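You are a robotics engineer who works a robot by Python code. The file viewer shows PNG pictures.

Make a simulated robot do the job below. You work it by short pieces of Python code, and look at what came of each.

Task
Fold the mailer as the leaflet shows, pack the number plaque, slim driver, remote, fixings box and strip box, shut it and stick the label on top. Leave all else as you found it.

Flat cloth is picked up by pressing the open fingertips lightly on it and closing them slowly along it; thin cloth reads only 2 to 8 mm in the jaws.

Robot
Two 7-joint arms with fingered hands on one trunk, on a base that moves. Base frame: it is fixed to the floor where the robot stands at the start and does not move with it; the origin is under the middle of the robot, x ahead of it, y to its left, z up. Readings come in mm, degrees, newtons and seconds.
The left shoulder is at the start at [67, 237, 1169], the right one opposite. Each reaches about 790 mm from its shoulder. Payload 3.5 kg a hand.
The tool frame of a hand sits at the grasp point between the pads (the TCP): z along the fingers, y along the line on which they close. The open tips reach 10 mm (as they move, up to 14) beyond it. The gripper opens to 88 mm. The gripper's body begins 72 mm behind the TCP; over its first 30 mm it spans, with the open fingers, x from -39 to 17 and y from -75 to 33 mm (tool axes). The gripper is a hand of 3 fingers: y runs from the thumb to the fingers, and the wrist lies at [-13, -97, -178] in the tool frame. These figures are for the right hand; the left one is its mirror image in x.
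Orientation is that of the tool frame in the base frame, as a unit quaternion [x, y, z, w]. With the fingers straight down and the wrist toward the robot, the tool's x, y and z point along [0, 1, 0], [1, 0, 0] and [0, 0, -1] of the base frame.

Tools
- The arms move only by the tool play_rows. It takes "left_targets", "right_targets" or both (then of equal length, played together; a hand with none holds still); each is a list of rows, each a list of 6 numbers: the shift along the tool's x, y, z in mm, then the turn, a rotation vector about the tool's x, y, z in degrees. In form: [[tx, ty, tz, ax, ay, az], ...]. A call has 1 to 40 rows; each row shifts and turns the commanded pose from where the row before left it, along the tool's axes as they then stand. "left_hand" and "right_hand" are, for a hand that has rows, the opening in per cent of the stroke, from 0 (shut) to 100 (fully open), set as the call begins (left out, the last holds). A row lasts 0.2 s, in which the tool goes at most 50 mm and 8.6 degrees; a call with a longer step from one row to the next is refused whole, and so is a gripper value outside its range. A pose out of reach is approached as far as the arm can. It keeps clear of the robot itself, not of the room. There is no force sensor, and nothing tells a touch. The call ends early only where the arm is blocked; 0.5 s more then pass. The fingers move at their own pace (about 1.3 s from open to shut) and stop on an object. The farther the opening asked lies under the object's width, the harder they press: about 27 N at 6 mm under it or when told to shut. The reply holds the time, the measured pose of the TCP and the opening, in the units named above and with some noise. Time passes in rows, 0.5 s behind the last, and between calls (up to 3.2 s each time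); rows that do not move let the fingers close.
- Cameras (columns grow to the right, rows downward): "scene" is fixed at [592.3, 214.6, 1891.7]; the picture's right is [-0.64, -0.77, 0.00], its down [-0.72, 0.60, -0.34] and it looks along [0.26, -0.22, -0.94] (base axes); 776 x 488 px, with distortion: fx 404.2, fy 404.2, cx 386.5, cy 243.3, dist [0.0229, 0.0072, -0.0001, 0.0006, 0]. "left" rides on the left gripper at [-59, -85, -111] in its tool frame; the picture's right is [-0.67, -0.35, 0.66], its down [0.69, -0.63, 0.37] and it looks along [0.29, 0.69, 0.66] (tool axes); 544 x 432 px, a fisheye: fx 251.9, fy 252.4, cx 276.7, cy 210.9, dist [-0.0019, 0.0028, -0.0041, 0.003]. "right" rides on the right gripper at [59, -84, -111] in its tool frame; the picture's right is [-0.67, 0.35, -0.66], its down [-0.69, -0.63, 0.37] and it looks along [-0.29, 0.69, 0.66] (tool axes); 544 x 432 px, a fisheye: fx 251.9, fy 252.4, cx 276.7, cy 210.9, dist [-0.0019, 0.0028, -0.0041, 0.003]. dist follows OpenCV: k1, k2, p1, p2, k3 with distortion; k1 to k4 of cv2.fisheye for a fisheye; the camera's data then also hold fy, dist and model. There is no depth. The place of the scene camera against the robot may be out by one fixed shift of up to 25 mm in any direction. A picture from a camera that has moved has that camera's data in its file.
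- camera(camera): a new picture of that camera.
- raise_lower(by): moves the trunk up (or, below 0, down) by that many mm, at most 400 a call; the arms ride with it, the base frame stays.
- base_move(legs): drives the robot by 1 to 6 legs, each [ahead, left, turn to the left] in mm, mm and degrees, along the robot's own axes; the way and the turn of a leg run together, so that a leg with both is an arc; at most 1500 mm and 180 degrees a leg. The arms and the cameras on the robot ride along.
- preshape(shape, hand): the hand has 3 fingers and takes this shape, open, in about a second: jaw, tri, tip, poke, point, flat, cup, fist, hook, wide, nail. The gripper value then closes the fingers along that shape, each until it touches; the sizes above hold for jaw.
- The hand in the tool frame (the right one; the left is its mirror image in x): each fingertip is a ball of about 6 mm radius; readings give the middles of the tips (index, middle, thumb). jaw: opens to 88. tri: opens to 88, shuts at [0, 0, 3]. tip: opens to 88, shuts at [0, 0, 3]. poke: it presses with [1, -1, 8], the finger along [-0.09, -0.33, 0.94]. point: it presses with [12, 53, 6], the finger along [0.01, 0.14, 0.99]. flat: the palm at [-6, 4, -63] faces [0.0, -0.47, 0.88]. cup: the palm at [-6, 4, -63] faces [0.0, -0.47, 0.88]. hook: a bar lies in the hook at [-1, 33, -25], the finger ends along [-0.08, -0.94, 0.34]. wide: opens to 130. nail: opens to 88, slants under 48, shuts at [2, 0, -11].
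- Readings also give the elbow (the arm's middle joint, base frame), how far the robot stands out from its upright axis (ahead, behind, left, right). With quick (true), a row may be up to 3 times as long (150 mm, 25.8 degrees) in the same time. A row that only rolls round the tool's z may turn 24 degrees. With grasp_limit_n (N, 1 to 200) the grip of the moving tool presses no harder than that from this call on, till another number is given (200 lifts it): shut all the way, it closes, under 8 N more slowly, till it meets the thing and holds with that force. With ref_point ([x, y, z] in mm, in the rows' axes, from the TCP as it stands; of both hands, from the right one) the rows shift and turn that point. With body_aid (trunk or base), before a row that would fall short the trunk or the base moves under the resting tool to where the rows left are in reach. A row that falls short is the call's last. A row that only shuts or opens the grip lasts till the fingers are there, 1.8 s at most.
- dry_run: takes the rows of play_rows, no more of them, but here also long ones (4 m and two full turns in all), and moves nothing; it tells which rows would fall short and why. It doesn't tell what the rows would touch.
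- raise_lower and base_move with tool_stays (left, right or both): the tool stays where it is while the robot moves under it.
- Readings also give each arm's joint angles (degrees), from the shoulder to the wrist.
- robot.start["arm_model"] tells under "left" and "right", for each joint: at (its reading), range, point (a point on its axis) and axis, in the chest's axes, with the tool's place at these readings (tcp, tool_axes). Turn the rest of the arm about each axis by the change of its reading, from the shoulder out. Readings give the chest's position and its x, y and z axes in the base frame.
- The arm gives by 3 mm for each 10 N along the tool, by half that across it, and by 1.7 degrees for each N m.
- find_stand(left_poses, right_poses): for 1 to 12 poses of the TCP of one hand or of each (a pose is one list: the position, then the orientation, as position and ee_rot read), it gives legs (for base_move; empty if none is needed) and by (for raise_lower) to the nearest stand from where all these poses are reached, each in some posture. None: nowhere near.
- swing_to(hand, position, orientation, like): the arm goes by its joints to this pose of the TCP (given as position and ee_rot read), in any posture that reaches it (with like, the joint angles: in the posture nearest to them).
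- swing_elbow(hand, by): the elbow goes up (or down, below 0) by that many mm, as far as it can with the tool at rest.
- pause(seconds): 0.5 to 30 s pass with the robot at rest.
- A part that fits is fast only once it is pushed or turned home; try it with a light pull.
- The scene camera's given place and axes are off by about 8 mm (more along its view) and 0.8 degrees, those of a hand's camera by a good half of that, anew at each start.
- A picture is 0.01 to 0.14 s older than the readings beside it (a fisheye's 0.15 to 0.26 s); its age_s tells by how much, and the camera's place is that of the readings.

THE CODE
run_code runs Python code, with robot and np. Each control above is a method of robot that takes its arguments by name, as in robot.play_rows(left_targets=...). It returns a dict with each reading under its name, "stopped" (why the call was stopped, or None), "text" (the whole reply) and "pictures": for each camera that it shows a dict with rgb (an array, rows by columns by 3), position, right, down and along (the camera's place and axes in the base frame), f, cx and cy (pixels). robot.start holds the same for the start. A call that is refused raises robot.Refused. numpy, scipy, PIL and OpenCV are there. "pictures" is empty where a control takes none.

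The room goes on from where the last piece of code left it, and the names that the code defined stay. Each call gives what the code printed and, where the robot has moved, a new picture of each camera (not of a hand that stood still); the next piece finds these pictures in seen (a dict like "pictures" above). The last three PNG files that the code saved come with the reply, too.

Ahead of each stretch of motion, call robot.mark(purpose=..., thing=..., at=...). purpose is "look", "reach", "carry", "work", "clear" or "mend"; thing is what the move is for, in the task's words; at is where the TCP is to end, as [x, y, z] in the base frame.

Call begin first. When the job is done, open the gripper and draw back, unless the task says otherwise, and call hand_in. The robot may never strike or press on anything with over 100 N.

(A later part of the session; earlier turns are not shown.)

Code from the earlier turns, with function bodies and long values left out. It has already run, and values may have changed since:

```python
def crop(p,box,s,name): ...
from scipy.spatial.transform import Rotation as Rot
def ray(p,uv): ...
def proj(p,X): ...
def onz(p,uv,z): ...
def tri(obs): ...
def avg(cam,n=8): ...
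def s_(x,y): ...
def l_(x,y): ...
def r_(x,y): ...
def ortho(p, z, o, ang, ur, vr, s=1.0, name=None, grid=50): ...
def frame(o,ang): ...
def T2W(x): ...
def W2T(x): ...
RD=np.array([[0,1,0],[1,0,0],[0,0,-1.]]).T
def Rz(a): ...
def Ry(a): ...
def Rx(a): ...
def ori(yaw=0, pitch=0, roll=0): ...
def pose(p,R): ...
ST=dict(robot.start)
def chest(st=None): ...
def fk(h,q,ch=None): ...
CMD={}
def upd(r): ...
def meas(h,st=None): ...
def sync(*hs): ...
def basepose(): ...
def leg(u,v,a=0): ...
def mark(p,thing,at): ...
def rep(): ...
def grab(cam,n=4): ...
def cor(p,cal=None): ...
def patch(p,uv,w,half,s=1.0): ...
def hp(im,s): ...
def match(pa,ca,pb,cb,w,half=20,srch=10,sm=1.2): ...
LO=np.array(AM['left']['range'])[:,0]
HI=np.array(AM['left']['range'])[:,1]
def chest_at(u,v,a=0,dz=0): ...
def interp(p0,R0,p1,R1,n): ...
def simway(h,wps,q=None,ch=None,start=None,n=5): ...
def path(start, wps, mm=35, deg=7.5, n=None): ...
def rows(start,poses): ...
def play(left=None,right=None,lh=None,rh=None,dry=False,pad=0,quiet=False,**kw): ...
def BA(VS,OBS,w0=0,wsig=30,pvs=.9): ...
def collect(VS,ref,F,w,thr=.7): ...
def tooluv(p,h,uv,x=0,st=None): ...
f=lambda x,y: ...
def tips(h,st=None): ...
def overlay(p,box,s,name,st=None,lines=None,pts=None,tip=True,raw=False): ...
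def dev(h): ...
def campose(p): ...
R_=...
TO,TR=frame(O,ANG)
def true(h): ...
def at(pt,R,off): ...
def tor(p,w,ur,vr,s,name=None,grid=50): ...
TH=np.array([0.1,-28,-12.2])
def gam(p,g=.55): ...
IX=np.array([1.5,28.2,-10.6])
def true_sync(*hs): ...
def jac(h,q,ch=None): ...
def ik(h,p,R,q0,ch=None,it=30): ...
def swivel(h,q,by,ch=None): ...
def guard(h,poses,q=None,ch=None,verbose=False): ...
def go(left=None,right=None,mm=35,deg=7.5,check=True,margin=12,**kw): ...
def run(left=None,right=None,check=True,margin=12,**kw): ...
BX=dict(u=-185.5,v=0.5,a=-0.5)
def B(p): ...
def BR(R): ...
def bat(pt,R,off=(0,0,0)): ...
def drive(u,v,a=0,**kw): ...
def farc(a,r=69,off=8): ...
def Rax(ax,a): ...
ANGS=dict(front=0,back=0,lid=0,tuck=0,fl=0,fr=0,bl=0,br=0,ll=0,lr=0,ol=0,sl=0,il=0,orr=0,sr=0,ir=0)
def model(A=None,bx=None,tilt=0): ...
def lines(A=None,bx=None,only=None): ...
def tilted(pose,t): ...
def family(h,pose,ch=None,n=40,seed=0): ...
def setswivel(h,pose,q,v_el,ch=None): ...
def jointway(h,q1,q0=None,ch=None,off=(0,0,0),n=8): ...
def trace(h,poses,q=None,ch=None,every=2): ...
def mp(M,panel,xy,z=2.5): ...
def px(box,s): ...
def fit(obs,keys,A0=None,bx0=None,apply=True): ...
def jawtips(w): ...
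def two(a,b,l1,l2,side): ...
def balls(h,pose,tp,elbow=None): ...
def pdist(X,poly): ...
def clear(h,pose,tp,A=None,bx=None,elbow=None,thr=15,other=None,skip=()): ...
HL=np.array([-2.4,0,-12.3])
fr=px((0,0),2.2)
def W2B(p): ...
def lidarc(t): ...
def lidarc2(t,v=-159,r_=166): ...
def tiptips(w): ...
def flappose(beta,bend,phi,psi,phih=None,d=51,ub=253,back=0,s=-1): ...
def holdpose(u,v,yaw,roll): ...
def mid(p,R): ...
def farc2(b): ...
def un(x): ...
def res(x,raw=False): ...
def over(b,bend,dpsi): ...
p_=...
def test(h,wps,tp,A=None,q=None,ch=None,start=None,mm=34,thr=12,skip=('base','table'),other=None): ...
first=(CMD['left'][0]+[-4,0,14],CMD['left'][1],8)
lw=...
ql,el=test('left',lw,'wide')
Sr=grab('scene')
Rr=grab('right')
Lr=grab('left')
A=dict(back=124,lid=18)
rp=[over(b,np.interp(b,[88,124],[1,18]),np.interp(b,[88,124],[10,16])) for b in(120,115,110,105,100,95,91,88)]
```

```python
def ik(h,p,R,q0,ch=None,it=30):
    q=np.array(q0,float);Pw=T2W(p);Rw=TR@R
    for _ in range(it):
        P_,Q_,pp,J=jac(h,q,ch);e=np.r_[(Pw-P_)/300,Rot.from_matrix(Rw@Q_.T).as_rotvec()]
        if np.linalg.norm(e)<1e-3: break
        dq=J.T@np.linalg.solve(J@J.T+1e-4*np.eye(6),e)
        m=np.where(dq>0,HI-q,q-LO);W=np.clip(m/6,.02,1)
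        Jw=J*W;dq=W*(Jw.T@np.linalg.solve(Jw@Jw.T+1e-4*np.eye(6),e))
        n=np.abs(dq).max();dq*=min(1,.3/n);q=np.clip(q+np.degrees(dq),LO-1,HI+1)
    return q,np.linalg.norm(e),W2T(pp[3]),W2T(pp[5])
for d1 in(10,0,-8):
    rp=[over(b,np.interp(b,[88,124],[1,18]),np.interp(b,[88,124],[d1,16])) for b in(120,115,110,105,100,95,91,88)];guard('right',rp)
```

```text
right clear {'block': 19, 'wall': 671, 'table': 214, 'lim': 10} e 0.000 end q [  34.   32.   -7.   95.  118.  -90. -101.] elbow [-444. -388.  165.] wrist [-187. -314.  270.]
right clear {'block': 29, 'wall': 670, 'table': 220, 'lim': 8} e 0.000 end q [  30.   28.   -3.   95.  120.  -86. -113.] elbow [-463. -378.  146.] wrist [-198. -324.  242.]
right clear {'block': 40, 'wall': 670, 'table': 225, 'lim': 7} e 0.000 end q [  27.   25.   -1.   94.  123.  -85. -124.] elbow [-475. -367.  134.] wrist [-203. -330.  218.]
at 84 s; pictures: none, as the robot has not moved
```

```python
mark('work','mailer back wall (let it come back upright)',over(88,1,-10)[0])
rp=[over(b,np.interp(b,[88,124],[1,18]),np.interp(b,[88,124],[-10,16])) for b in(120,115,110,105,100,95,91,88)]
r=run(right=rp)
mark('clear','mailer lid flap',rp[-1][0]-45*rp[-1][1][:,2])
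p_,R_=CMD['right']
r=run(right=[(p_,R_),(p_-3*R_[:,1],R_),(p_-6*R_[:,1],R_),(p_-8*R_[:,1]-6*R_[:,2],R_),(p_-8*R_[:,1]-22*R_[:,2],R_),(p_-8*R_[:,1]-45*R_[:,2],R_)],rh=60,margin=5)
Sr=grab('scene');Rr=grab('right');Lr=grab('left');A=dict(back=88,lid=0,lr=42)
overlay(Sr,(240,180,500,488),3.5,'a.png',lines=lines(A));overlay(gam(Rr,.7),(0,0,544,432),2.2,'b.png',lines=lines(A));overlay(gam(Lr,.7),(0,0,544,432),2.2,'c.png',lines=lines(A))
```

```text
right clear {'block': 43, 'wall': 670, 'table': 226, 'lim': 6} e 0.000 end q [  27.   24.   -0.   93.  124.  -85. -127.] elbow [-478. -364.  131.] wrist [-204. -331.  212.]
dry 8 rows ok
t 86.0 stopped None base [-655.8  -12.2   -0.6] chest z 1161.6
left [-262.5  302.5   30.6]  err [-0.1 -0.3  0.3] rot [0. 0. 0.] w 129.3 wide elbow [-650.  350.  103.] q [ -6.  24.   6. 128.  45. -83.  33.]
    tips [[-5.6, 69.6, -12.1], [10.2, 71.2, -11.5], [-0.2, -70.3, -13.3]] -> [[-194.8, 296.0, 50.6], [-192.9, 311.8, 50.0], [-333.8, 303.6, 35.8]]
right [-128.4 -149.8  169.4]  err [-0.4 -2.4 -1.2] rot [-0.   0.2 -0.2] w 0.8 tip elbow [-477. -373.  134.] q [  26.   26.   -2.   95.  124.  -82. -127.]
    tips [[2.2, -0.8, 2.2], [-7.0, -2.1, -49.0], [2.3, -10.0, 2.3]] -> [[-126.4, -149.3, 166.9], [-164.6, -180.7, 183.2], [-120.6, -156.4, 167.2]]
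right clear {'block': 10, 'wall': 703, 'table': 226, 'lim': 34} e 0.000 end q [  21.   30.    1.  100.  129.  -85. -126.] elbow [-507. -397.  134.] wrist [-234. -365.  218.]
dry 6 rows ok
t 89.1 stopped None base [-655.8  -12.2   -0.6] chest z 1161.3
left [-262.9  302.3   30.9]  err [-0.5 -0.6  0.6] rot [0. 0. 0.] w 129.3 wide elbow [-652.  353.  106.] q [ -6.  24.   6. 128.  45. -83.  33.]
    tips [[-5.6, 69.6, -12.1], [10.2, 71.2, -11.5], [-0.2, -70.3, -13.3]] -> [[-195.2, 295.7, 50.9], [-193.3, 311.5, 50.3], [-334.2, 303.3, 36.1]]
right [-160.1 -182.4  178.3]  err [-2.2 -1.1  1.1] rot [-0.2  0.1 -0.3] w 50.4 tip elbow [-508. -398.  133.] q [  20.   31.    2.  101.  129.  -84. -126.]
    tips [[-0.1, 31.7, 2.8], [-6.9, -2.9, -39.3], [1.1, -33.1, 1.4]] -> [[-177.7, -156.0, 176.4], [-188.3, -207.9, 190.7], [-138.5, -207.6, 178.6]]
at 89 s; pictures: scene, right, a.png, b.png, c.png
```

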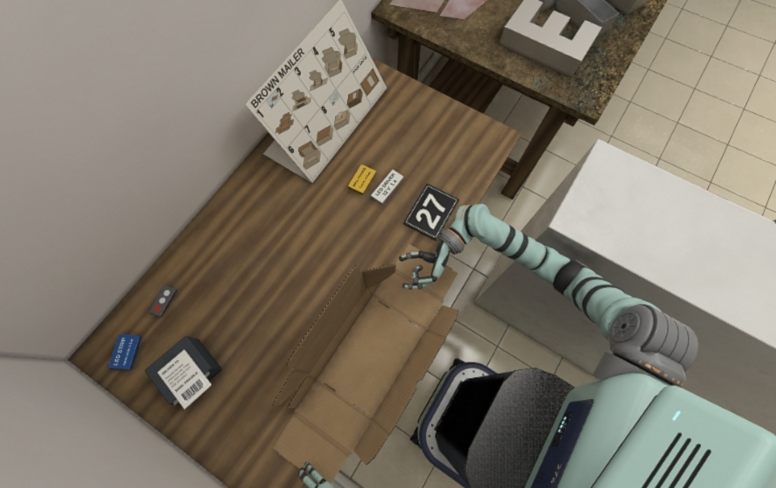

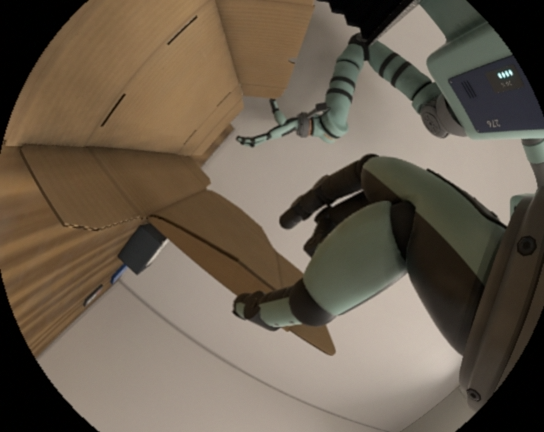

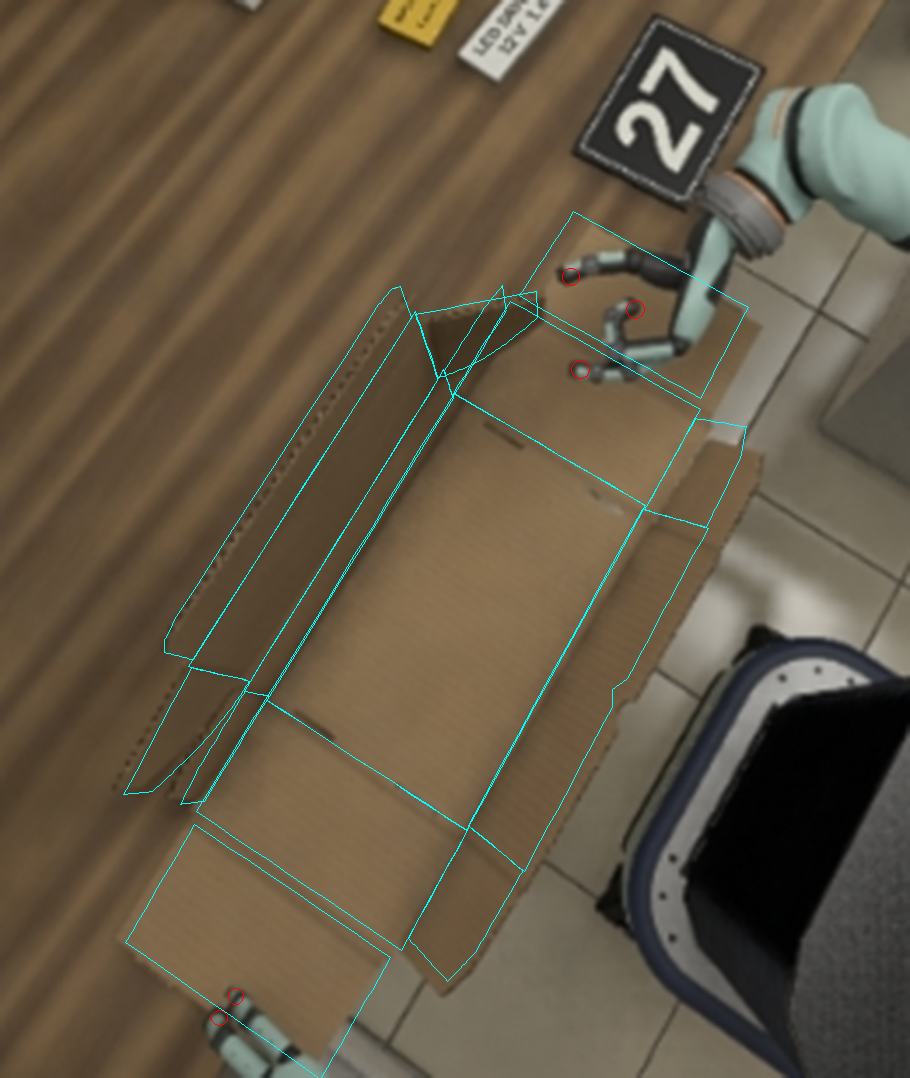

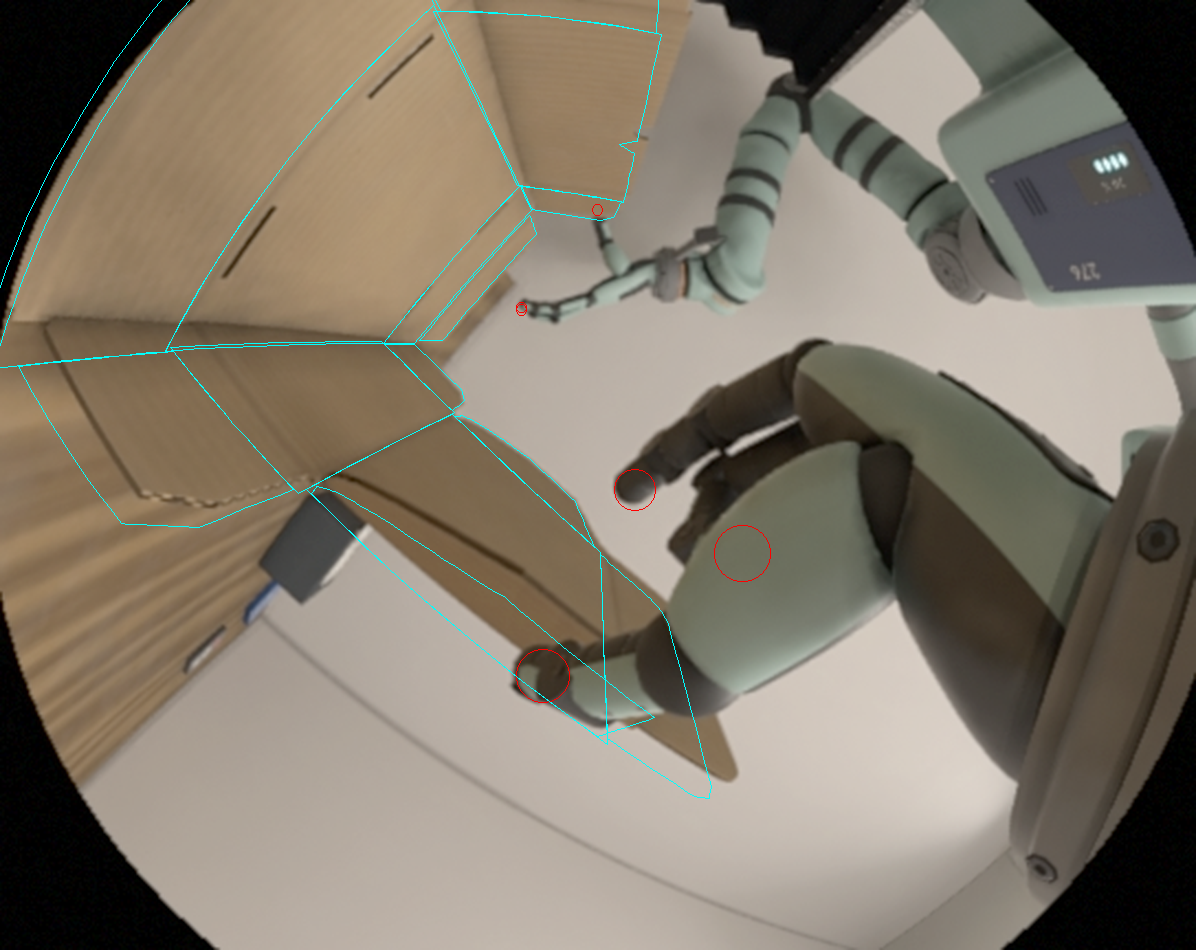

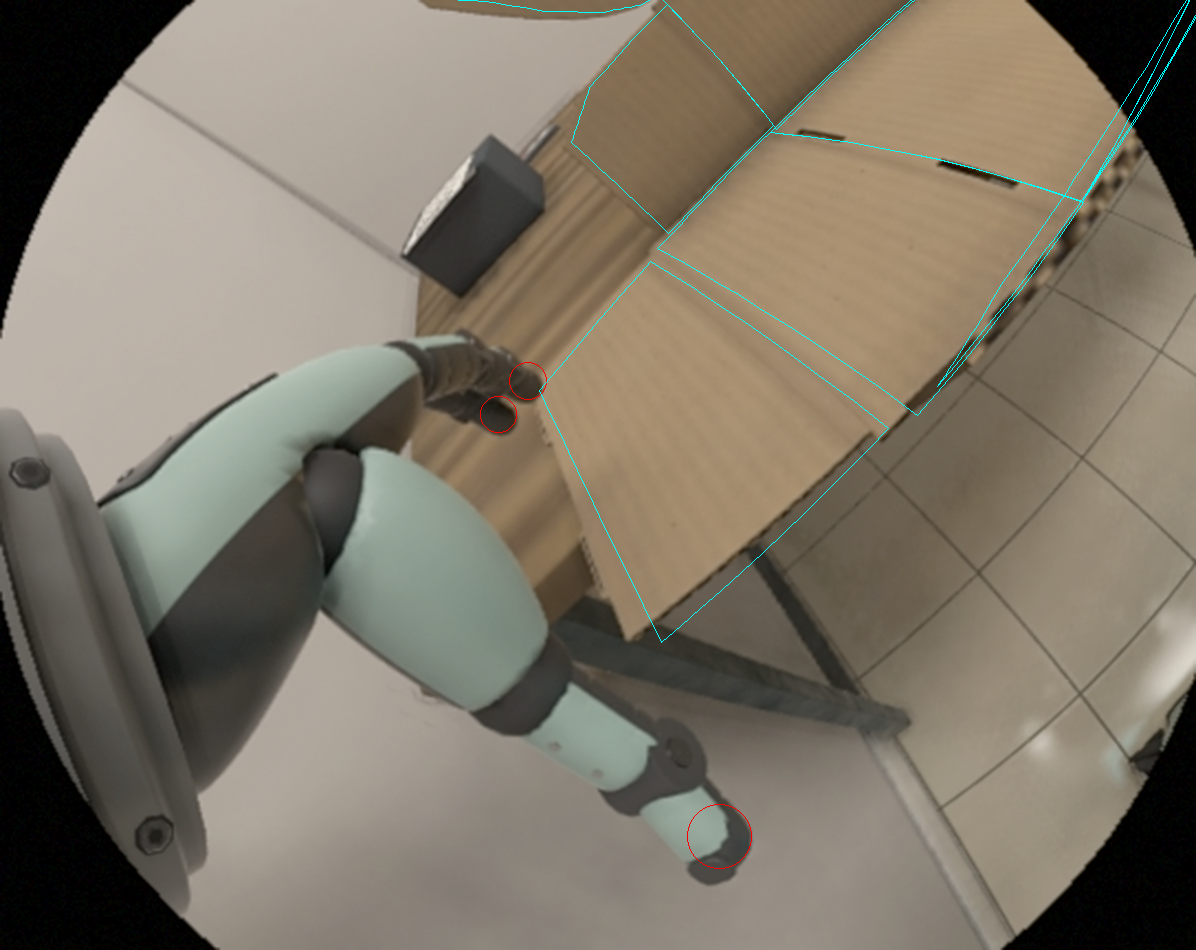

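```python
fs=px((240,180),3.5)
obs=[(Rr,'br',(156,-212),fr(140,493)),(Rr,'br',(168,-187),fr(219,501)),(Rr,'br',(89.5,-212),fr(43,320)),(Rr,'base',(46,-124.5),fr(249,241)),(Rr,'base',(-46,-124.5),fr(401,66)),(Rr,'lr',(250,-200.5),fr(523,571)),(Rr,'lid',(176,-122),fr(331,473)),(Rr,'front',(-174,-129.5),fr(691,12)),
(Sr,'ll',(310,200.5),fs(116,789)),(Sr,'il',(81,314),fs(118,936)),(Sr,'ir',(-81,-314),fs(762,327)),(Sr,'front',(-164,0),fs(628,701)),(Sr,'fl',(-156,212),fs(443,997)),(Sr,'fr',(-156,-212),fs(763,455)),(Sr,'base',(46,-124.5),fs(504,435)),(Sr,'base',(46,124.5),fs(316,725)),(Sr,'tuck',(423.5,0),fs(287,464)),
(Lr,'il',(-81,314),fr(627,640)),(Lr,'il',(81,314),fr(537,392)),(Lr,'bl',(156,212),fr(562,146)),(Lr,'base',(-46,124.5),fr(978,173))]
A,b=fit(obs,['u','v','a','back','lid','lr','front'],dict(back=88,lid=0,lr=42))
HR=np.array([2.4,0,-12.3])
def rhold(u,v,yaw=88,roll=0,w=3): return bat([u,v,w],Rz(yaw)@Rx(roll)@Ry(-0.6)@RD,HR)
for u,roll,yaw in((15,0,88),(22,-5,88),(22,-8,88),(15,0,75),(15,-4,70)):
    hp_=rhold(u,-15,yaw,roll,8);q=setswivel('right',hp_,[30,15,0,90,90,-100,-10],-330);el=ik('right',*hp_,q)[2];c={}
    for fa in(60,80,100,122):
        for k,v in clear('right',hp_,'wide',dict(front=fa),elbow=el,thr=18,skip=('base','table')).items(): c[k]=min(v,c.get(k,99))
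    print(u,roll,yaw,q.round(),el.round(),c)
```

```text
{'u': -185.6, 'v': 11.0, 'a': -0.9, 'back': 84.3, 'lid': 4.5, 'lr': 39.2, 'front': 50.6} res [ 0.2 -3.2 -1.3 -1.2 -0.7 -0.6 -0.8  2.3 -1.8  3.3 -0.  -0.  -4.6  1.3 -3.8  0.5 -0.7  0.7 -1.   1.   1.4  1.6 -1.8  5.   0.   1.7  1.1  1.6  0.1  2.1  0.1
  0.1  0.3 -0.3  0.4  1.4 -1.6 -2.1  1.4 -0.1  2.5 -0.5]
15 0 88 [ 66.  29. -73.  72. 108. -52. -31.] [-334. -317.  256.] {'wrist/lid': 8, 'wrist/lr': -3, 'flange/lr': 13, 'forearm/lr': 11, 'cam/front': 18}
22 -5 88 [ 66.  30. -73.  75. 101. -49. -29.] [-336. -321.  255.] {'wrist/lid': 15, 'wrist/lr': 3, 'forearm/lr': 16, 'cam/front': 13}
22 -8 88 [ 65.  30. -73.  77.  95. -47. -27.] [-338. -326.  253.] {'wrist/lr': 10, 'cam/front': 6, 'cam/fr': 16}
15 0 75 [ 59.  29. -64.  79.  87. -54.  -8.] [-354. -328.  226.] {'wrist/lr': 15, 'cam/front': 10}
15 -4 70 [ 53.  27. -58.  84.  73. -58.   2.] [-371. -328.  203.] {'cam/front': 7}
at 89 s; pictures: none, as the robot has not moved
```

```python
obs2=[o for o in obs]
A,b=fit(obs2,['u','v','a','t','back','lid','lr','front','fr','ol','orr'],dict(back=86,lid=2,lr=42),apply=False)
overlay(Sr,(250,200,480,488),4.5,'a.png',lines=lines(A,b),tip=False);overlay(gam(Rr,.7),(0,0,360,400),3,'b.png',lines=lines(A,b),tip=False)
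```

```text
{'u': -185.5, 'v': 11.3, 'a': -1.1, 't': 0.3, 'back': 83.7, 'lid': 5.2, 'lr': 39.0, 'front': 50.5, 'fr': 5.1, 'ol': -0.5, 'orr': 4.8} res [ 0.5 -2.7 -1.  -0.6 -0.2 -0.9 -0.4  2.3 -1.6  3.2  0.2  0.2 -4.5  1.9 -4.   0.  -0.9  0.5 -1.2  0.6  2.3  0.8 -1.9  5.3 -0.3  1.8 -0.4  0.6  0.1  2.1 -0.1
  0.   0.6 -0.2  1.1  1.  -1.  -2.2  0.9 -0.6  1.8 -0.3]
at 89 s; pictures: a.png, b.png
```

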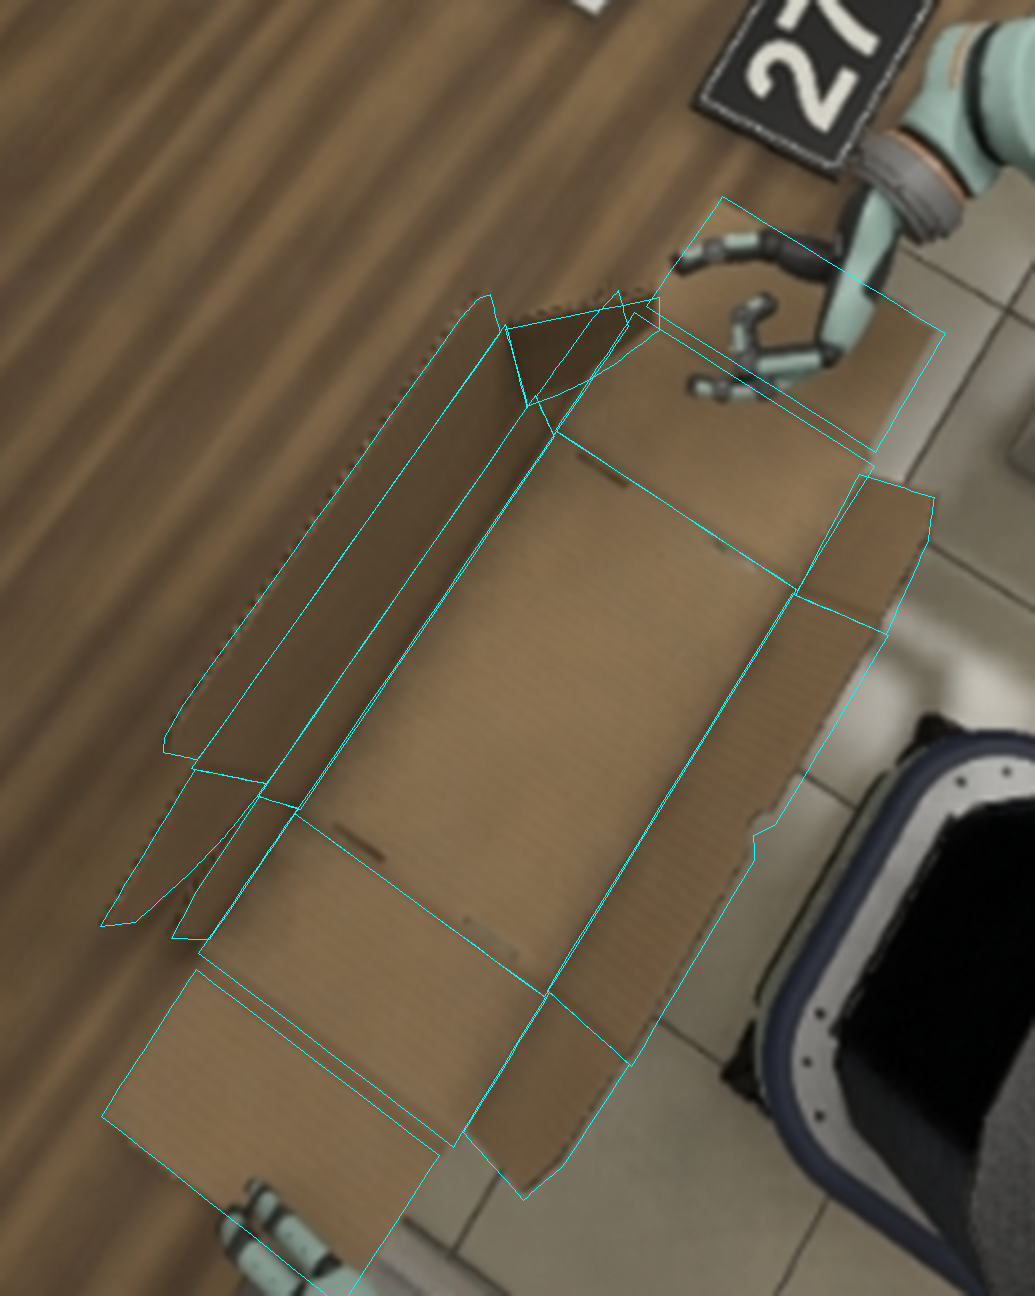

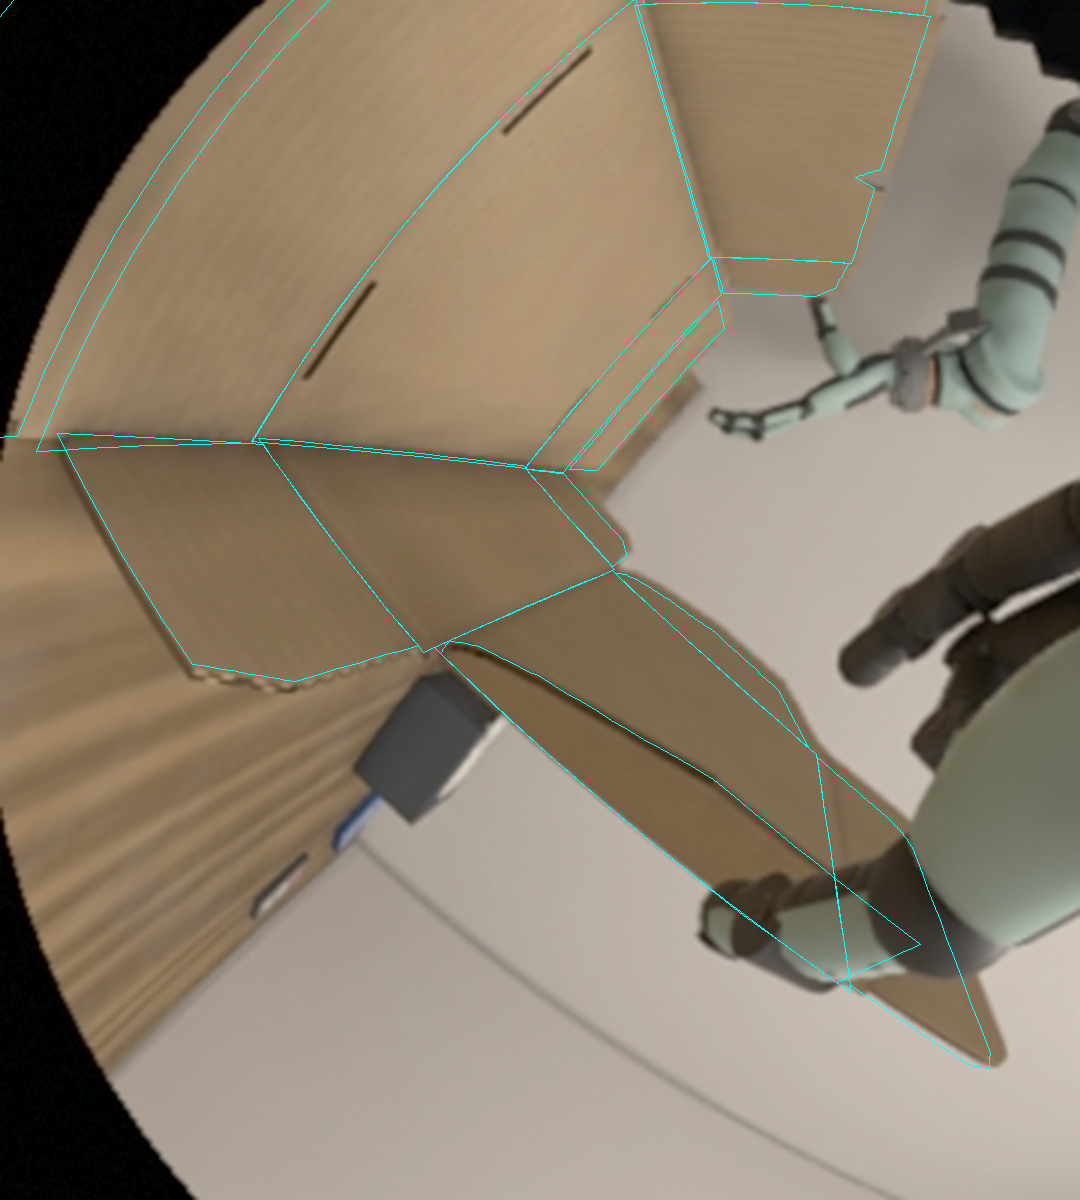

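```python
BX.update(u=-185.7,v=11,a=-1.0,t=0);ANGS.update(back=84.3,lid=4.5,lr=39,front=51,fr=0)
true_sync('right')
THW=np.array([0,-70.3,-12.8]);Rt=ori(-22,36)
def fpush(a,v=62):
    if a<=80: p=[-86.5-87.5*np.cos(np.radians(a))-10.5,v,1+87.5*np.sin(np.radians(a))-22]
    else: p=[-86.5-66*np.cos(np.radians(a))-8.5*np.sin(np.radians(a)),v,1.5+66*np.sin(np.radians(a))-8.5*np.cos(np.radians(a))]
    return bat(p,Rt,THW)
hd=rhold(17,-15,76,0,3)
rw=[bat([-25,-150,165],Rax((0,-1,0),42)@ori(80,35),HR),bat([-5,-70,135],ori(78,12,-8),HR),rhold(15,-20,76,0,70),(*rhold(17,-15,76,0,14),22),(*hd,6)]
q,el=test('right',rw,'wide');trace('right',path(CMD['right'],rw),every=3)
lw=[bat([-140,285,105],ori(-8,14),THW),bat([-160,160,110],ori(-18,28),THW),bat([-166,75,85],Rt,THW),bat([-163,62,48],Rt,THW)]
ql,el2=test('left',lw,'wide');trace('left',path(CMD['left'],lw),every=3)
ob=balls('right',(hd[0]+[0,0,5],hd[1]),'wide',el)
for a in(55,80,100,126): print(a,clear('left',fpush(a),'wide',dict(front=a),other=ob,thr=18),clear('right',(hd[0]+[0,0,5],hd[1]),'wide',dict(front=a),elbow=el,thr=12,skip=('base','table')))
go(left=lw,right=rw,dry=True)
```

```text
20 rows {'wrist/lr': 11}
right clear {'block': -12, 'wall': 476, 'table': 178, 'lim': 29} e 0.000 end q [ 48.  20. -44.  77.  80. -70. -13.] elbow [-388. -301.  175.] wrist [-180. -103.  167.]
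   0 [-167. -174.  175.] q [  20.   31.    0.  102.  127.  -81. -119.] el [-515. -399.  132.] wr [-245. -357.  219.] e 0.000
   3 [-187. -152.  167.] q [ 17.  32.  -4. 108. 122. -71. -99.] el [-530. -403.  129.] wr [-265. -332.  216.] e 0.000
   6 [-203. -127.  157.] q [ 17.  34. -10. 113. 112. -61. -75.] el [-533. -410.  133.] wr [-280. -303.  220.] e 0.000
   9 [-195.  -92.  140.] q [ 29.  38. -23. 114.  91. -61. -36.] el [-475. -417.  164.] wr [-263. -245.  254.] e 0.000
   12 [-187.  -56.  121.] q [ 43.  36. -34. 107.  86. -74.  -6.] el [-410. -387.  194.] wr [-228. -181.  276.] e 0.000
   15 [-168.   -9.   45.] q [ 51.  24. -44.  85.  84. -77.  -4.] el [-375. -317.  194.] wr [-182. -107.  222.] e 0.000
   18 [-167.   -5.   -4.] q [ 48.  20. -44.  78.  81. -71. -12.] el [-387. -303.  177.] wr [-180. -103.  173.] e 0.000
   19 [-167.   -5.   -9.] q [ 48.  20. -44.  77.  80. -70. -13.] el [-388. -301.  175.] wr [-180. -103.  167.] e 0.000
11 rows {}
left clear {'block': 536, 'wall': -8, 'table': 363, 'lim': -1} e 0.020 end q [-25. -15. -20. 132.  29. -47. -26.] elbow [-735.  136.  116.] wrist [-452.  134.  166.]
   0 [-258.  297.   61.] q [ -5.  26.   7. 131.  49. -85.  33.] el [-642.  363.  109.] wr [-381.  320.  221.] e 0.000
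   3 [-260.  243.  117.] q [ -4.  25.   4. 140.  50. -84.  31.] el [-638.  357.  106.] wr [-402.  287.  254.] e 0.000
   6 [-279.  150.  131.] q [-10. -14.   0. 145.  42. -84.  -6.] el [-670.  154.   91.] wr [-432.  217.  239.] e 0.020
   9 [-291.   61.  109.] q [-24. -17. -20. 138.  30. -55. -22.] el [-730.  129.  117.] wr [-454.  144.  196.] e 0.000
   10 [-288.   51.   79.] q [-25. -15. -20. 132.  29. -47. -26.] el [-735.  136.  116.] wr [-452.  134.  166.] e 0.000
55 {'thumb/front': 13} {'wrist/lr': 12}
80 {'thumb/front': 7} {'wrist/lr': 12}
100 {'thumb/front': 1} {'cam/front': 10, 'wrist/lr': 12}
126 {'thumb/front': 1} {'wrist/lr': 12}
left clear {'block': 526, 'wall': -12, 'table': 362, 'lim': -1} e 0.016 end q [-25. -17. -20. 132.  30. -48. -29.] elbow [-735.  128.  120.] wrist [-452.  134.  166.]
right clear {'block': -12, 'wall': 476, 'table': 178, 'lim': 29} e 0.000 end q [ 48.  20. -44.  77.  80. -70. -13.] elbow [-388. -301.  175.] wrist [-180. -103.  167.]
dry 20 rows {'left hand would fall short': 'row 10, 11, 12 (row 10: joint 4 at its end (1 is at the shoulder); short by 10.0 mm and 1.0 degrees; another posture of the arm reaches the last pose; with body_aid the robot looks for a place from which the rows are in reach)'}
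at 89 s; pictures: scene
```

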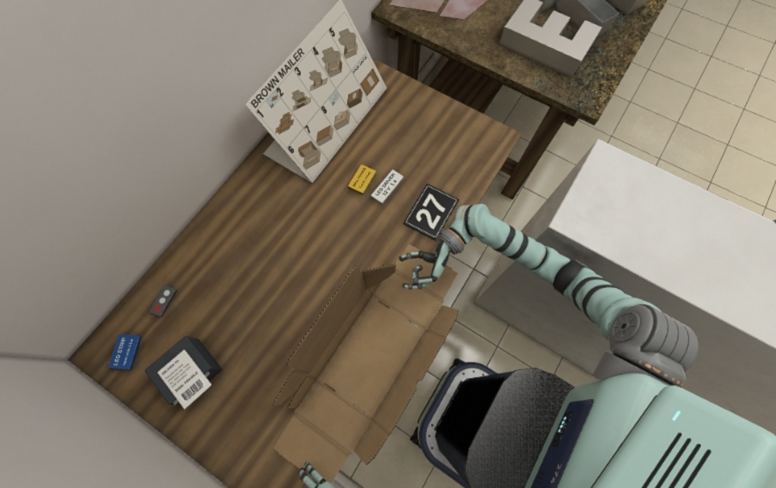

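```python
import inspect
print(ANGS,BX,TH,IX,THW,HL,HR)
pS=grab('scene'); pL=grab('left'); pR=grab('right')
from PIL import Image
Image.fromarray(np.uint8(np.clip(pS['rgb'],0,255))).resize((1552,976),Image.LANCZOS).save('s.png')
Image.fromarray(np.uint8(np.clip(pL['rgb'],0,255))).resize((1088,864),Image.LANCZOS).save('l.png')
Image.fromarray(np.uint8(np.clip(pR['rgb'],0,255))).resize((1088,864),Image.LANCZOS).save('r.png')
```

```text
{'front': 51, 'back': 84.3, 'lid': 4.5, 'tuck': 0, 'fl': 0, 'fr': 0, 'bl': 0, 'br': 0, 'll': 0, 'lr': 39, 'ol': 0, 'sl': 0, 'il': 0, 'orr': 0, 'sr': 0, 'ir': 0} {'u': -185.7, 'v': 11, 'a': -1.0, 't': 0} [  0.1 -28.  -12.2] [  1.5  28.2 -10.6] [  0.  -70.3 -12.8] [ -2.4   0.  -12.3] [  2.4   0.  -12.3]
at 89 s; pictures: s.png, l.png, r.png
```

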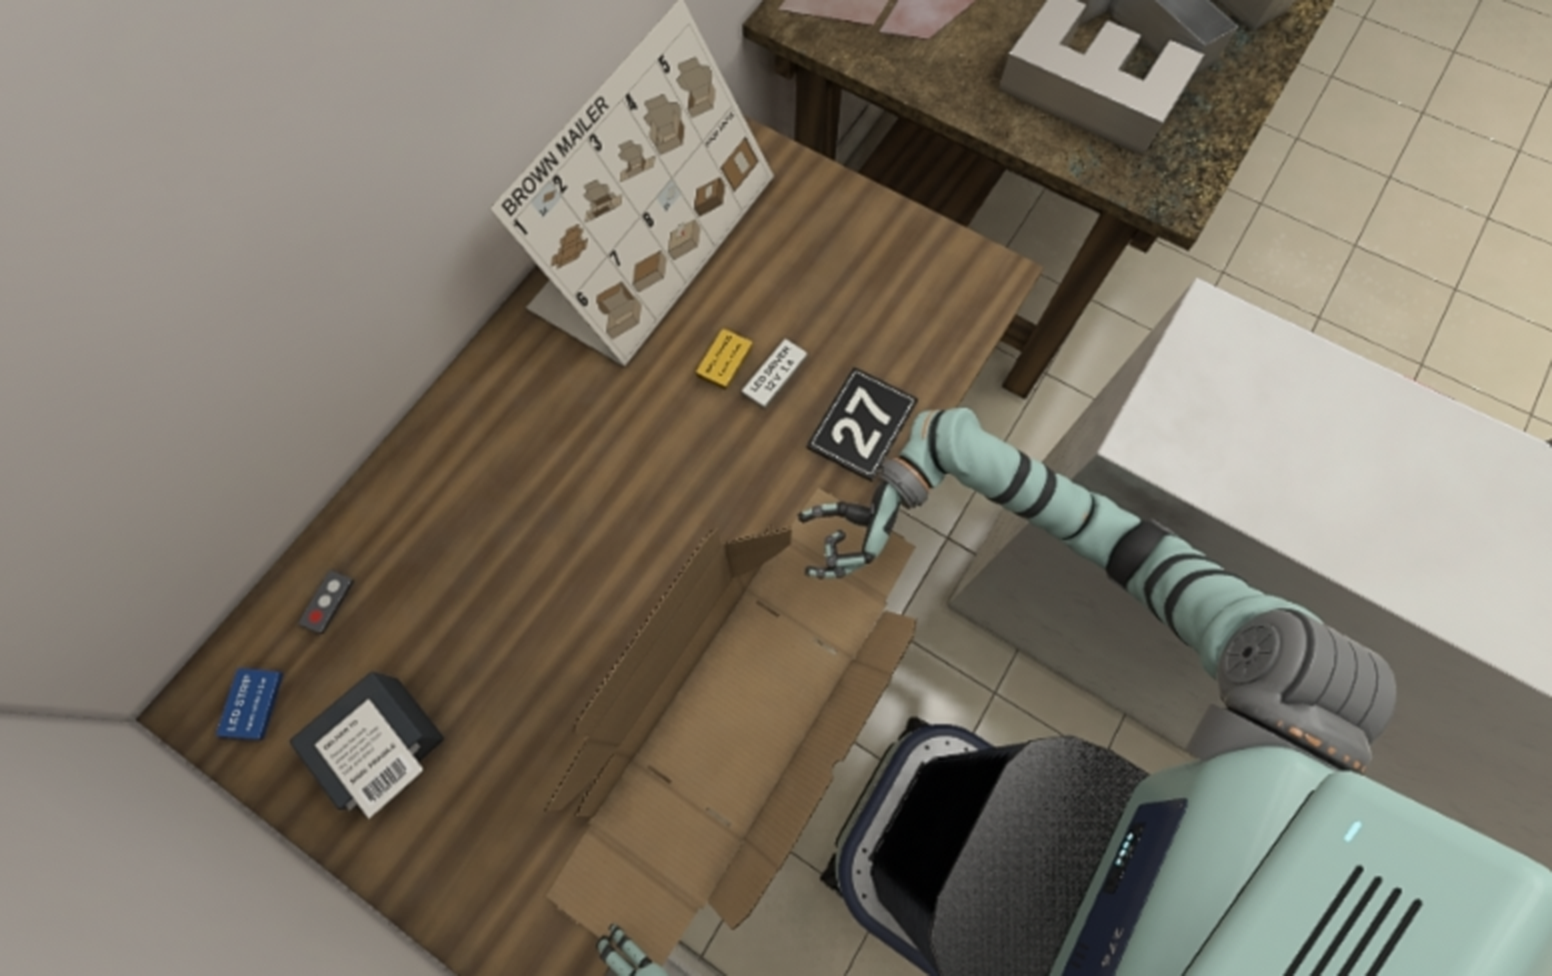

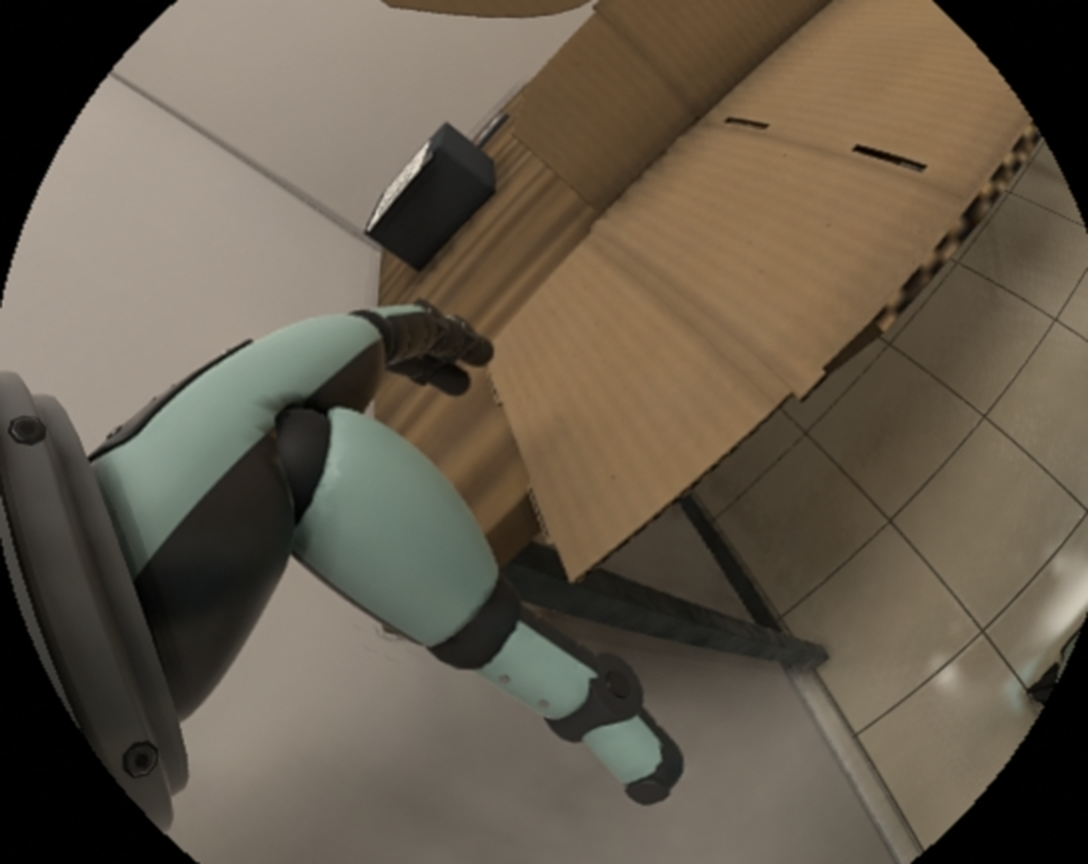

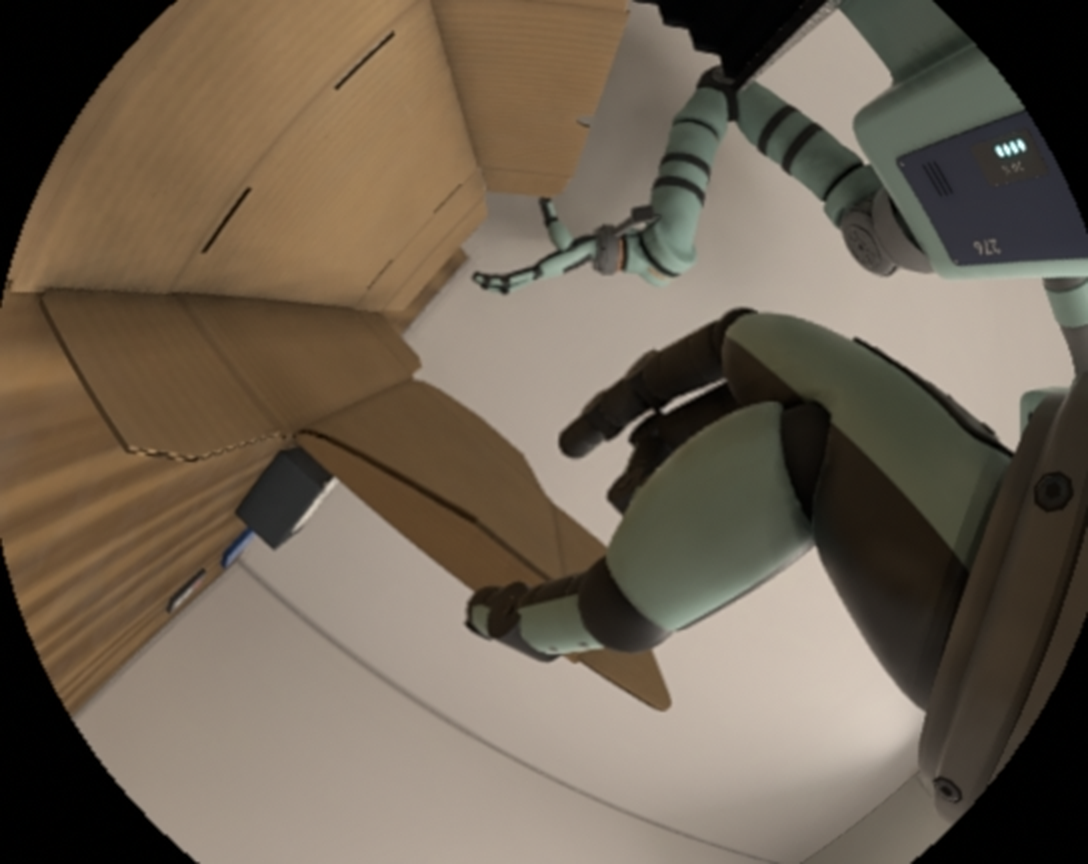

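```python
def earpt(name,ang,r=55,h=45,off=8.3,A=None):
    # centre of a pusher ball on the outer face of an ear (table frame)
    s=1 if name[1]=='l' else -1; sg=-1 if name[0]=='f' else 1
    M=model({**(A or {}),name:ang})
    return mp(M,name,(sg*(86.5+h),s*(129.5+r)),z=1.25-off)
FW={'left':np.array([2.4,70.5,-11.4]),'right':np.array([-2.4,70.5,-11.4])}
def sidepose(h,d,ang,yaw,pitch,u=-35,inner=0,off=8):
    s=1 if h=='left' else -1;a=np.radians(ang)
    if inner==0: y=133+d*np.cos(a)+off*np.sin(a);z=1.5+d*np.sin(a)-off*np.cos(a)
    else:
        b=np.radians(90+inner);y=133+(d-88)*np.cos(b)+off*np.sin(b);z=89.5+(d-88)*np.sin(b)-off*np.cos(b)
    return bat([u,s*y,z],ori(-s*yaw,pitch),FW[h])
def stand_eval(u,v,dz):
    ch=chest_at(u,v,0,dz);print('=== stand',u,v,dz)
    A={'front':87}
    for h in('left','right'):
        s=1 if h=='left' else -1;e=h[0]
        q=np.array(ST[h+'_joint angles'],float);P0,R0,_=fk(h,q,ch);cur=(W2T(P0),TR.T@R0)
        hold=bat([17,15*s,3],Rz(-s*76)@RD,HL if s>0 else HR)
        Rt_=ori(-s*22,34);Rb=ori(-s*10,-25)
        ears=[at(earpt('f'+e,a,A=A),Rt_,THW) for a in(0,45,90,130)]+[at(earpt('b'+e,a,r=68,A=A),Rb,FW[h]) for a in(0,45,90,130)]
        side=[bat([-45,s*240,-45],ori(-s*30,25),FW[h]),sidepose(h,140,45,35,30),sidepose(h,160,90,55,25),sidepose(h,155,90,80,5,inner=90),sidepose(h,155,90,85,0,inner=135)]
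        if s>0:
            globals()['Rt']=Rt_
            seq=[('front',[fpush(51,40),fpush(127,40)]),('ears',ears),('hold',[hold]),('side',side)]
        else: seq=[('hold',[hold]),('ears',ears),('side',side),('hold',[hold])]
        for n,w in seq:
            P_=path(cur,w);Q=[];qq=q
            for p_ in P_: qq=ik(h,*p_,qq,ch)[0];Q.append(qq)
            Q=np.array(Q);print('  %-5s'%n,'min|q6| %3d maxstep %3d'%(np.abs(Q[:,5]).min(),np.abs(np.diff(np.r_[[q],Q],axis=0)).max()),end=' ')
            _,q=guard(h,P_,q,ch);cur=w[-1]
for st in [(-656,-12,0),(-656,-12,100),(-656,-50,100),(-720,-12,0),(-690,-40,60)]: stand_eval(*st)
```

```text
q [  9.   2. -23. 120.  13. -59.  21.] elbow [-569.  227.   58.] wrist [-339.  108.  181.]
  ears  min|q6|  48 maxstep  18 left clear {'block': 652, 'wall': 10, 'table': 167, 'lim': 0} e 0.001 end q [  37.   13.  -17.  108.   95. -164.   99.] elbow [-425.  264.  114.] wrist [-229.  127.  274.]
  hold  min|q6|  99 maxstep  21 left clear {'block': 633, 'wall': 114, 'table': 173, 'lim': 7} e 0.000 end q [ 36.   9. -16.  84.  76. -99. -17.] elbow [-430.  243.  109.] wrist [-176.  124.  169.]
  side  min|q6|  59 maxstep   7 left clear {'block': 670, 'wall': -57, 'table': 198, 'lim': 18} e 0.000 end q [ 30.  41. -21. 104. 106. -98. -19.] elbow [-462.  403.  154.] wrist [-221.  259.  214.]
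  hold  min|q6|  68 maxstep  11 right clear {'block': 11, 'wall': 474, 'table': 160, 'lim': 35} e 0.000 end q [ 43.  14. -32.  82.  76. -85. -10.] elbow [-402. -280.  131.] wrist [-179. -102.  168.]
  ears  min|q6|  54 maxstep  13 right clear {'block': 68, 'wall': 479, 'table': 173, 'lim': 0} e 0.000 end q [  34.  -23.    4.  105.   42. -156.   58.] elbow [-474. -116.  119.] wrist [-232. -106.  274.]
  side  min|q6|  21 maxstep  23 right clear {'block': -58, 'wall': 510, 'table': 227, 'lim': 9} e 0.001 end q [ 41.  50. -43. 107. 101. -75. -15.] elbow [-425. -446.  207.] wrist [-229. -236.  214.]
  hold  min|q6|  68 maxstep   6 right clear {'block': 1, 'wall': 474, 'table': 163, 'lim': 40} e 0.000 end q [ 52.  25. -50.  82.  83. -68.  -7.] elbow [-367. -319.  175.] wrist [-179. -102.  168.]
=== stand -656 -12 100
  front min|q6|  29 maxstep   7 left clear {'block': 636, 'wall': 29, 'table': 346, 'lim': 13} e 0.000 end q [  4.   2. -24. 105.   6. -35.  13.] elbow [-598.  230.  156.] wrist [-339.  108.  181.]
  ears  min|q6|  24 maxstep  12 left clear {'block': 634, 'wall': 6, 'table': 241, 'lim': 26} e 0.000 end q [  26.    3.  -13.   98.   52. -129.   58.] elbow [-482.  227.  181.] wrist [-229.  127.  274.]
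  hold  min|q6|  75 maxstep  11 left clear {'block': 647, 'wall': 100, 'table': 232, 'lim': 29} e 0.000 end q [ 36.  11. -25.  66.  73. -76. -35.] elbow [-431.  249.  209.] wrist [-176.  124.  169.]
  side  min|q6|  41 maxstep  10 left clear {'block': 683, 'wall': -70, 'table': 247, 'lim': 30} e 0.000 end q [ 28.  41. -33.  91.  99. -79. -38.] elbow [-469.  399.  246.] wrist [-221.  259.  214.]
  hold  min|q6|  67 maxstep   9 right clear {'block': 32, 'wall': 474, 'table': 230, 'lim': 28} e 0.000 end q [ 38.   5. -27.  63.  67. -72. -31.] elbow [-426. -243.  211.] wrist [-179. -102.  168.]
  ears  min|q6|  34 maxstep  12 right clear {'block': 110, 'wall': 479, 'table': 241, 'lim': 0} e 0.000 end q [  25.  -22.    3.   95.   20. -122.   35.] elbow [-509. -128.  199.] wrist [-232. -106.  274.]
  side  min|q6|   0 maxstep  38 right clear {'block': 13, 'wall': 510, 'table': 279, 'lim': 6} e 0.001 end q [ 34.  42. -45.  94.  94. -68. -30.] elbow [-446. -419.  260.] wrist [-229. -236.  214.]
  hold  min|q6|  57 maxstep   8 right clear {'block': 60, 'wall': 474, 'table': 230, 'lim': 39} e 0.000 end q [ 46.  16. -49.  63.  79. -58. -26.] elbow [-391. -282.  241.] wrist [-179. -102.  168.]
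=== stand -656 -50 100
  front min|q6|  28 maxstep   8 left clear {'block': 626, 'wall': 66, 'table': 350, 'lim': 13} e 0.000 end q [  3.   8. -21. 107.  13. -34.  10.] elbow [-603.  220.  157.] wrist [-339.  108.  181.]
  ears  min|q6|  20 maxstep  11 left clear {'block': 654, 'wall': 16, 'table': 251, 'lim': 31} e 0.000 end q [  26.   15.  -17.  100.   62. -126.   61.] elbow [-476.  246.  189.] wrist [-229.  127.  274.]
  hold  min|q6|  76 maxstep  11 left clear {'block': 648, 'wall': 103, 'table': 236, 'lim': 38} e 0.000 end q [ 35.  16. -25.  69.  78. -77. -37.] elbow [-435.  239.  210.] wrist [-176.  124.  169.]
  side  min|q6|  46 maxstep   8 left clear {'block': 671, 'wall': -44, 'table': 253, 'lim': 34} e 0.000 end q [ 26.  44. -30.  90. 103. -80. -42.] elbow [-480.  377.  253.] wrist [-221.  259.  214.]
  hold  min|q6|  66 maxstep  11 right clear {'block': 4, 'wall': 474, 'table': 231, 'lim': 22} e 0.000 end q [ 41.  -0. -26.  58.  63. -70. -31.] elbow [-420. -250.  218.] wrist [-180. -102.  168.]
  ears  min|q6|  32 maxstep  12 right clear {'block': 100, 'wall': 479, 'table': 238, 'lim': 0} e 0.000 end q [  26.  -23.   -2.   91.   20. -121.   41.] elbow [-505. -161.  202.] wrist [-232. -106.  274.]
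  side  min|q6|   0 maxstep  24 right clear {'block': -9, 'wall': 510, 'table': 279, 'lim': 6} e 0.001 end q [ 45.  44. -61.  93.  93. -54. -25.] elbow [-405. -450.  291.] wrist [-229. -236.  214.]
  hold  min|q6|  47 maxstep   9 right clear {'block': 72, 'wall': 474, 'table': 236, 'lim': 37} e 0.000 end q [ 54.  15. -63.  58.  85. -48. -23.] elbow [-364. -299.  267.] wrist [-179. -102.  168.]
=== stand -720 -12 0
  front min|q6|  55 maxstep   5 left clear {'block': 641, 'wall': 24, 'table': 297, 'lim': 11} e 0.000 end q [ 21.   5. -20. 108.  16. -56.  23.] elbow [-572.  235.   71.] wrist [-339.  108.  181.]
  ears  min|q6|  47 maxstep  11 left clear {'block': 622, 'wall': 10, 'table': 207, 'lim': 9} e 0.000 end q [  44.    4.   -6.   92.   71. -150.   72.] elbow [-463.  216.  132.] wrist [-229.  127.  274.]
  hold  min|q6|  92 maxstep  10 left clear {'block': 633, 'wall': 121, 'table': 205, 'lim': 24} e 0.000 end q [ 48.   8. -14.  63.  76. -92. -28.] elbow [-443.  226.  150.] wrist [-176.  124.  169.]
  side  min|q6|  58 maxstep  10 left clear {'block': 658, 'wall': -37, 'table': 220, 'lim': 30} e 0.000 end q [  39.   35.  -21.   87.  107. -101.  -25.] elbow [-481.  370.  164.] wrist [-221.  259.  214.]
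  hold  min|q6|  68 maxstep  10 right clear {'block': 12, 'wall': 474, 'table': 202, 'lim': 34} e 0.000 end q [ 54.  11. -30.  60.  80. -79. -22.] elbow [-424. -252.  171.] wrist [-179. -102.  168.]
  ears  min|q6|  52 maxstep  12 right clear {'block': 67, 'wall': 479, 'table': 207, 'lim': 6} e 0.000 end q [  46.  -17.    9.   89.   40. -144.   53.] elbow [-485. -139.  141.] wrist [-232. -106.  274.]
  side  min|q6|  36 maxstep  19 right clear {'block': -44, 'wall': 510, 'table': 243, 'lim': 11} e 0.001 end q [ 44.  39. -34.  90. 104. -87. -21.] elbow [-464. -399.  186.] wrist [-229. -236.  214.]
  hold  min|q6|  72 maxstep   8 right clear {'block': 35, 'wall': 474, 'table': 203, 'lim': 38} e 0.000 end q [ 56.  16. -39.  61.  86. -73. -21.] elbow [-414. -267.  184.] wrist [-179. -102.  168.]
=== stand -690 -40 60
  front min|q6|  40 maxstep   5 left clear {'block': 631, 'wall': 53, 'table': 330, 'lim': 13} e 0.000 end q [ 11.   7. -20. 107.  15. -43.  15.] elbow [-594.  224.  120.] wrist [-339.  108.  181.]
  ears  min|q6|  30 maxstep  11 left clear {'block': 647, 'wall': 13, 'table': 236, 'lim': 29} e 0.000 end q [  34.   13.  -14.   96.   67. -134.   66.] elbow [-470.  241.  168.] wrist [-229.  127.  274.]
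  hold  min|q6|  83 maxstep  10 left clear {'block': 637, 'wall': 111, 'table': 225, 'lim': 35} e 0.000 end q [ 41.  13. -20.  65.  78. -83. -34.] elbow [-442.  230.  186.] wrist [-176.  124.  169.]
  side  min|q6|  50 maxstep   8 left clear {'block': 662, 'wall': -37, 'table': 241, 'lim': 33} e 0.000 end q [ 32.  40. -25.  87. 105. -90. -36.] elbow [-486.  369.  216.] wrist [-221.  259.  214.]
  hold  min|q6|  67 maxstep  11 right clear {'block': -10, 'wall': 474, 'table': 222, 'lim': 26} e 0.000 end q [ 47.   4. -28.  56.  70. -73. -28.] elbow [-423. -250.  202.] wrist [-180. -102.  168.]
  ears  min|q6|  40 maxstep  12 right clear {'block': 85, 'wall': 479, 'table': 227, 'lim': 0} e 0.000 end q [  36.  -23.    5.   89.   23. -128.   42.] elbow [-501. -147.  182.] wrist [-232. -106.  274.]
  side  min|q6|  14 maxstep  23 right clear {'block': -37, 'wall': 510, 'table': 258, 'lim': 5} e 0.000 end q [ 41.  38. -44.  91.  96. -73. -24.] elbow [-446. -424.  231.] wrist [-229. -236.  214.]
  hold  min|q6|  61 maxstep   9 right clear {'block': 38, 'wall': 474, 'table': 223, 'lim': 35} e 0.000 end q [ 54.  12. -48.  57.  83. -61. -25.] elbow [-397. -280.  227.] wrist [-179. -102.  168.]
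at 89 s; pictures: none, as the robot has not moved
```

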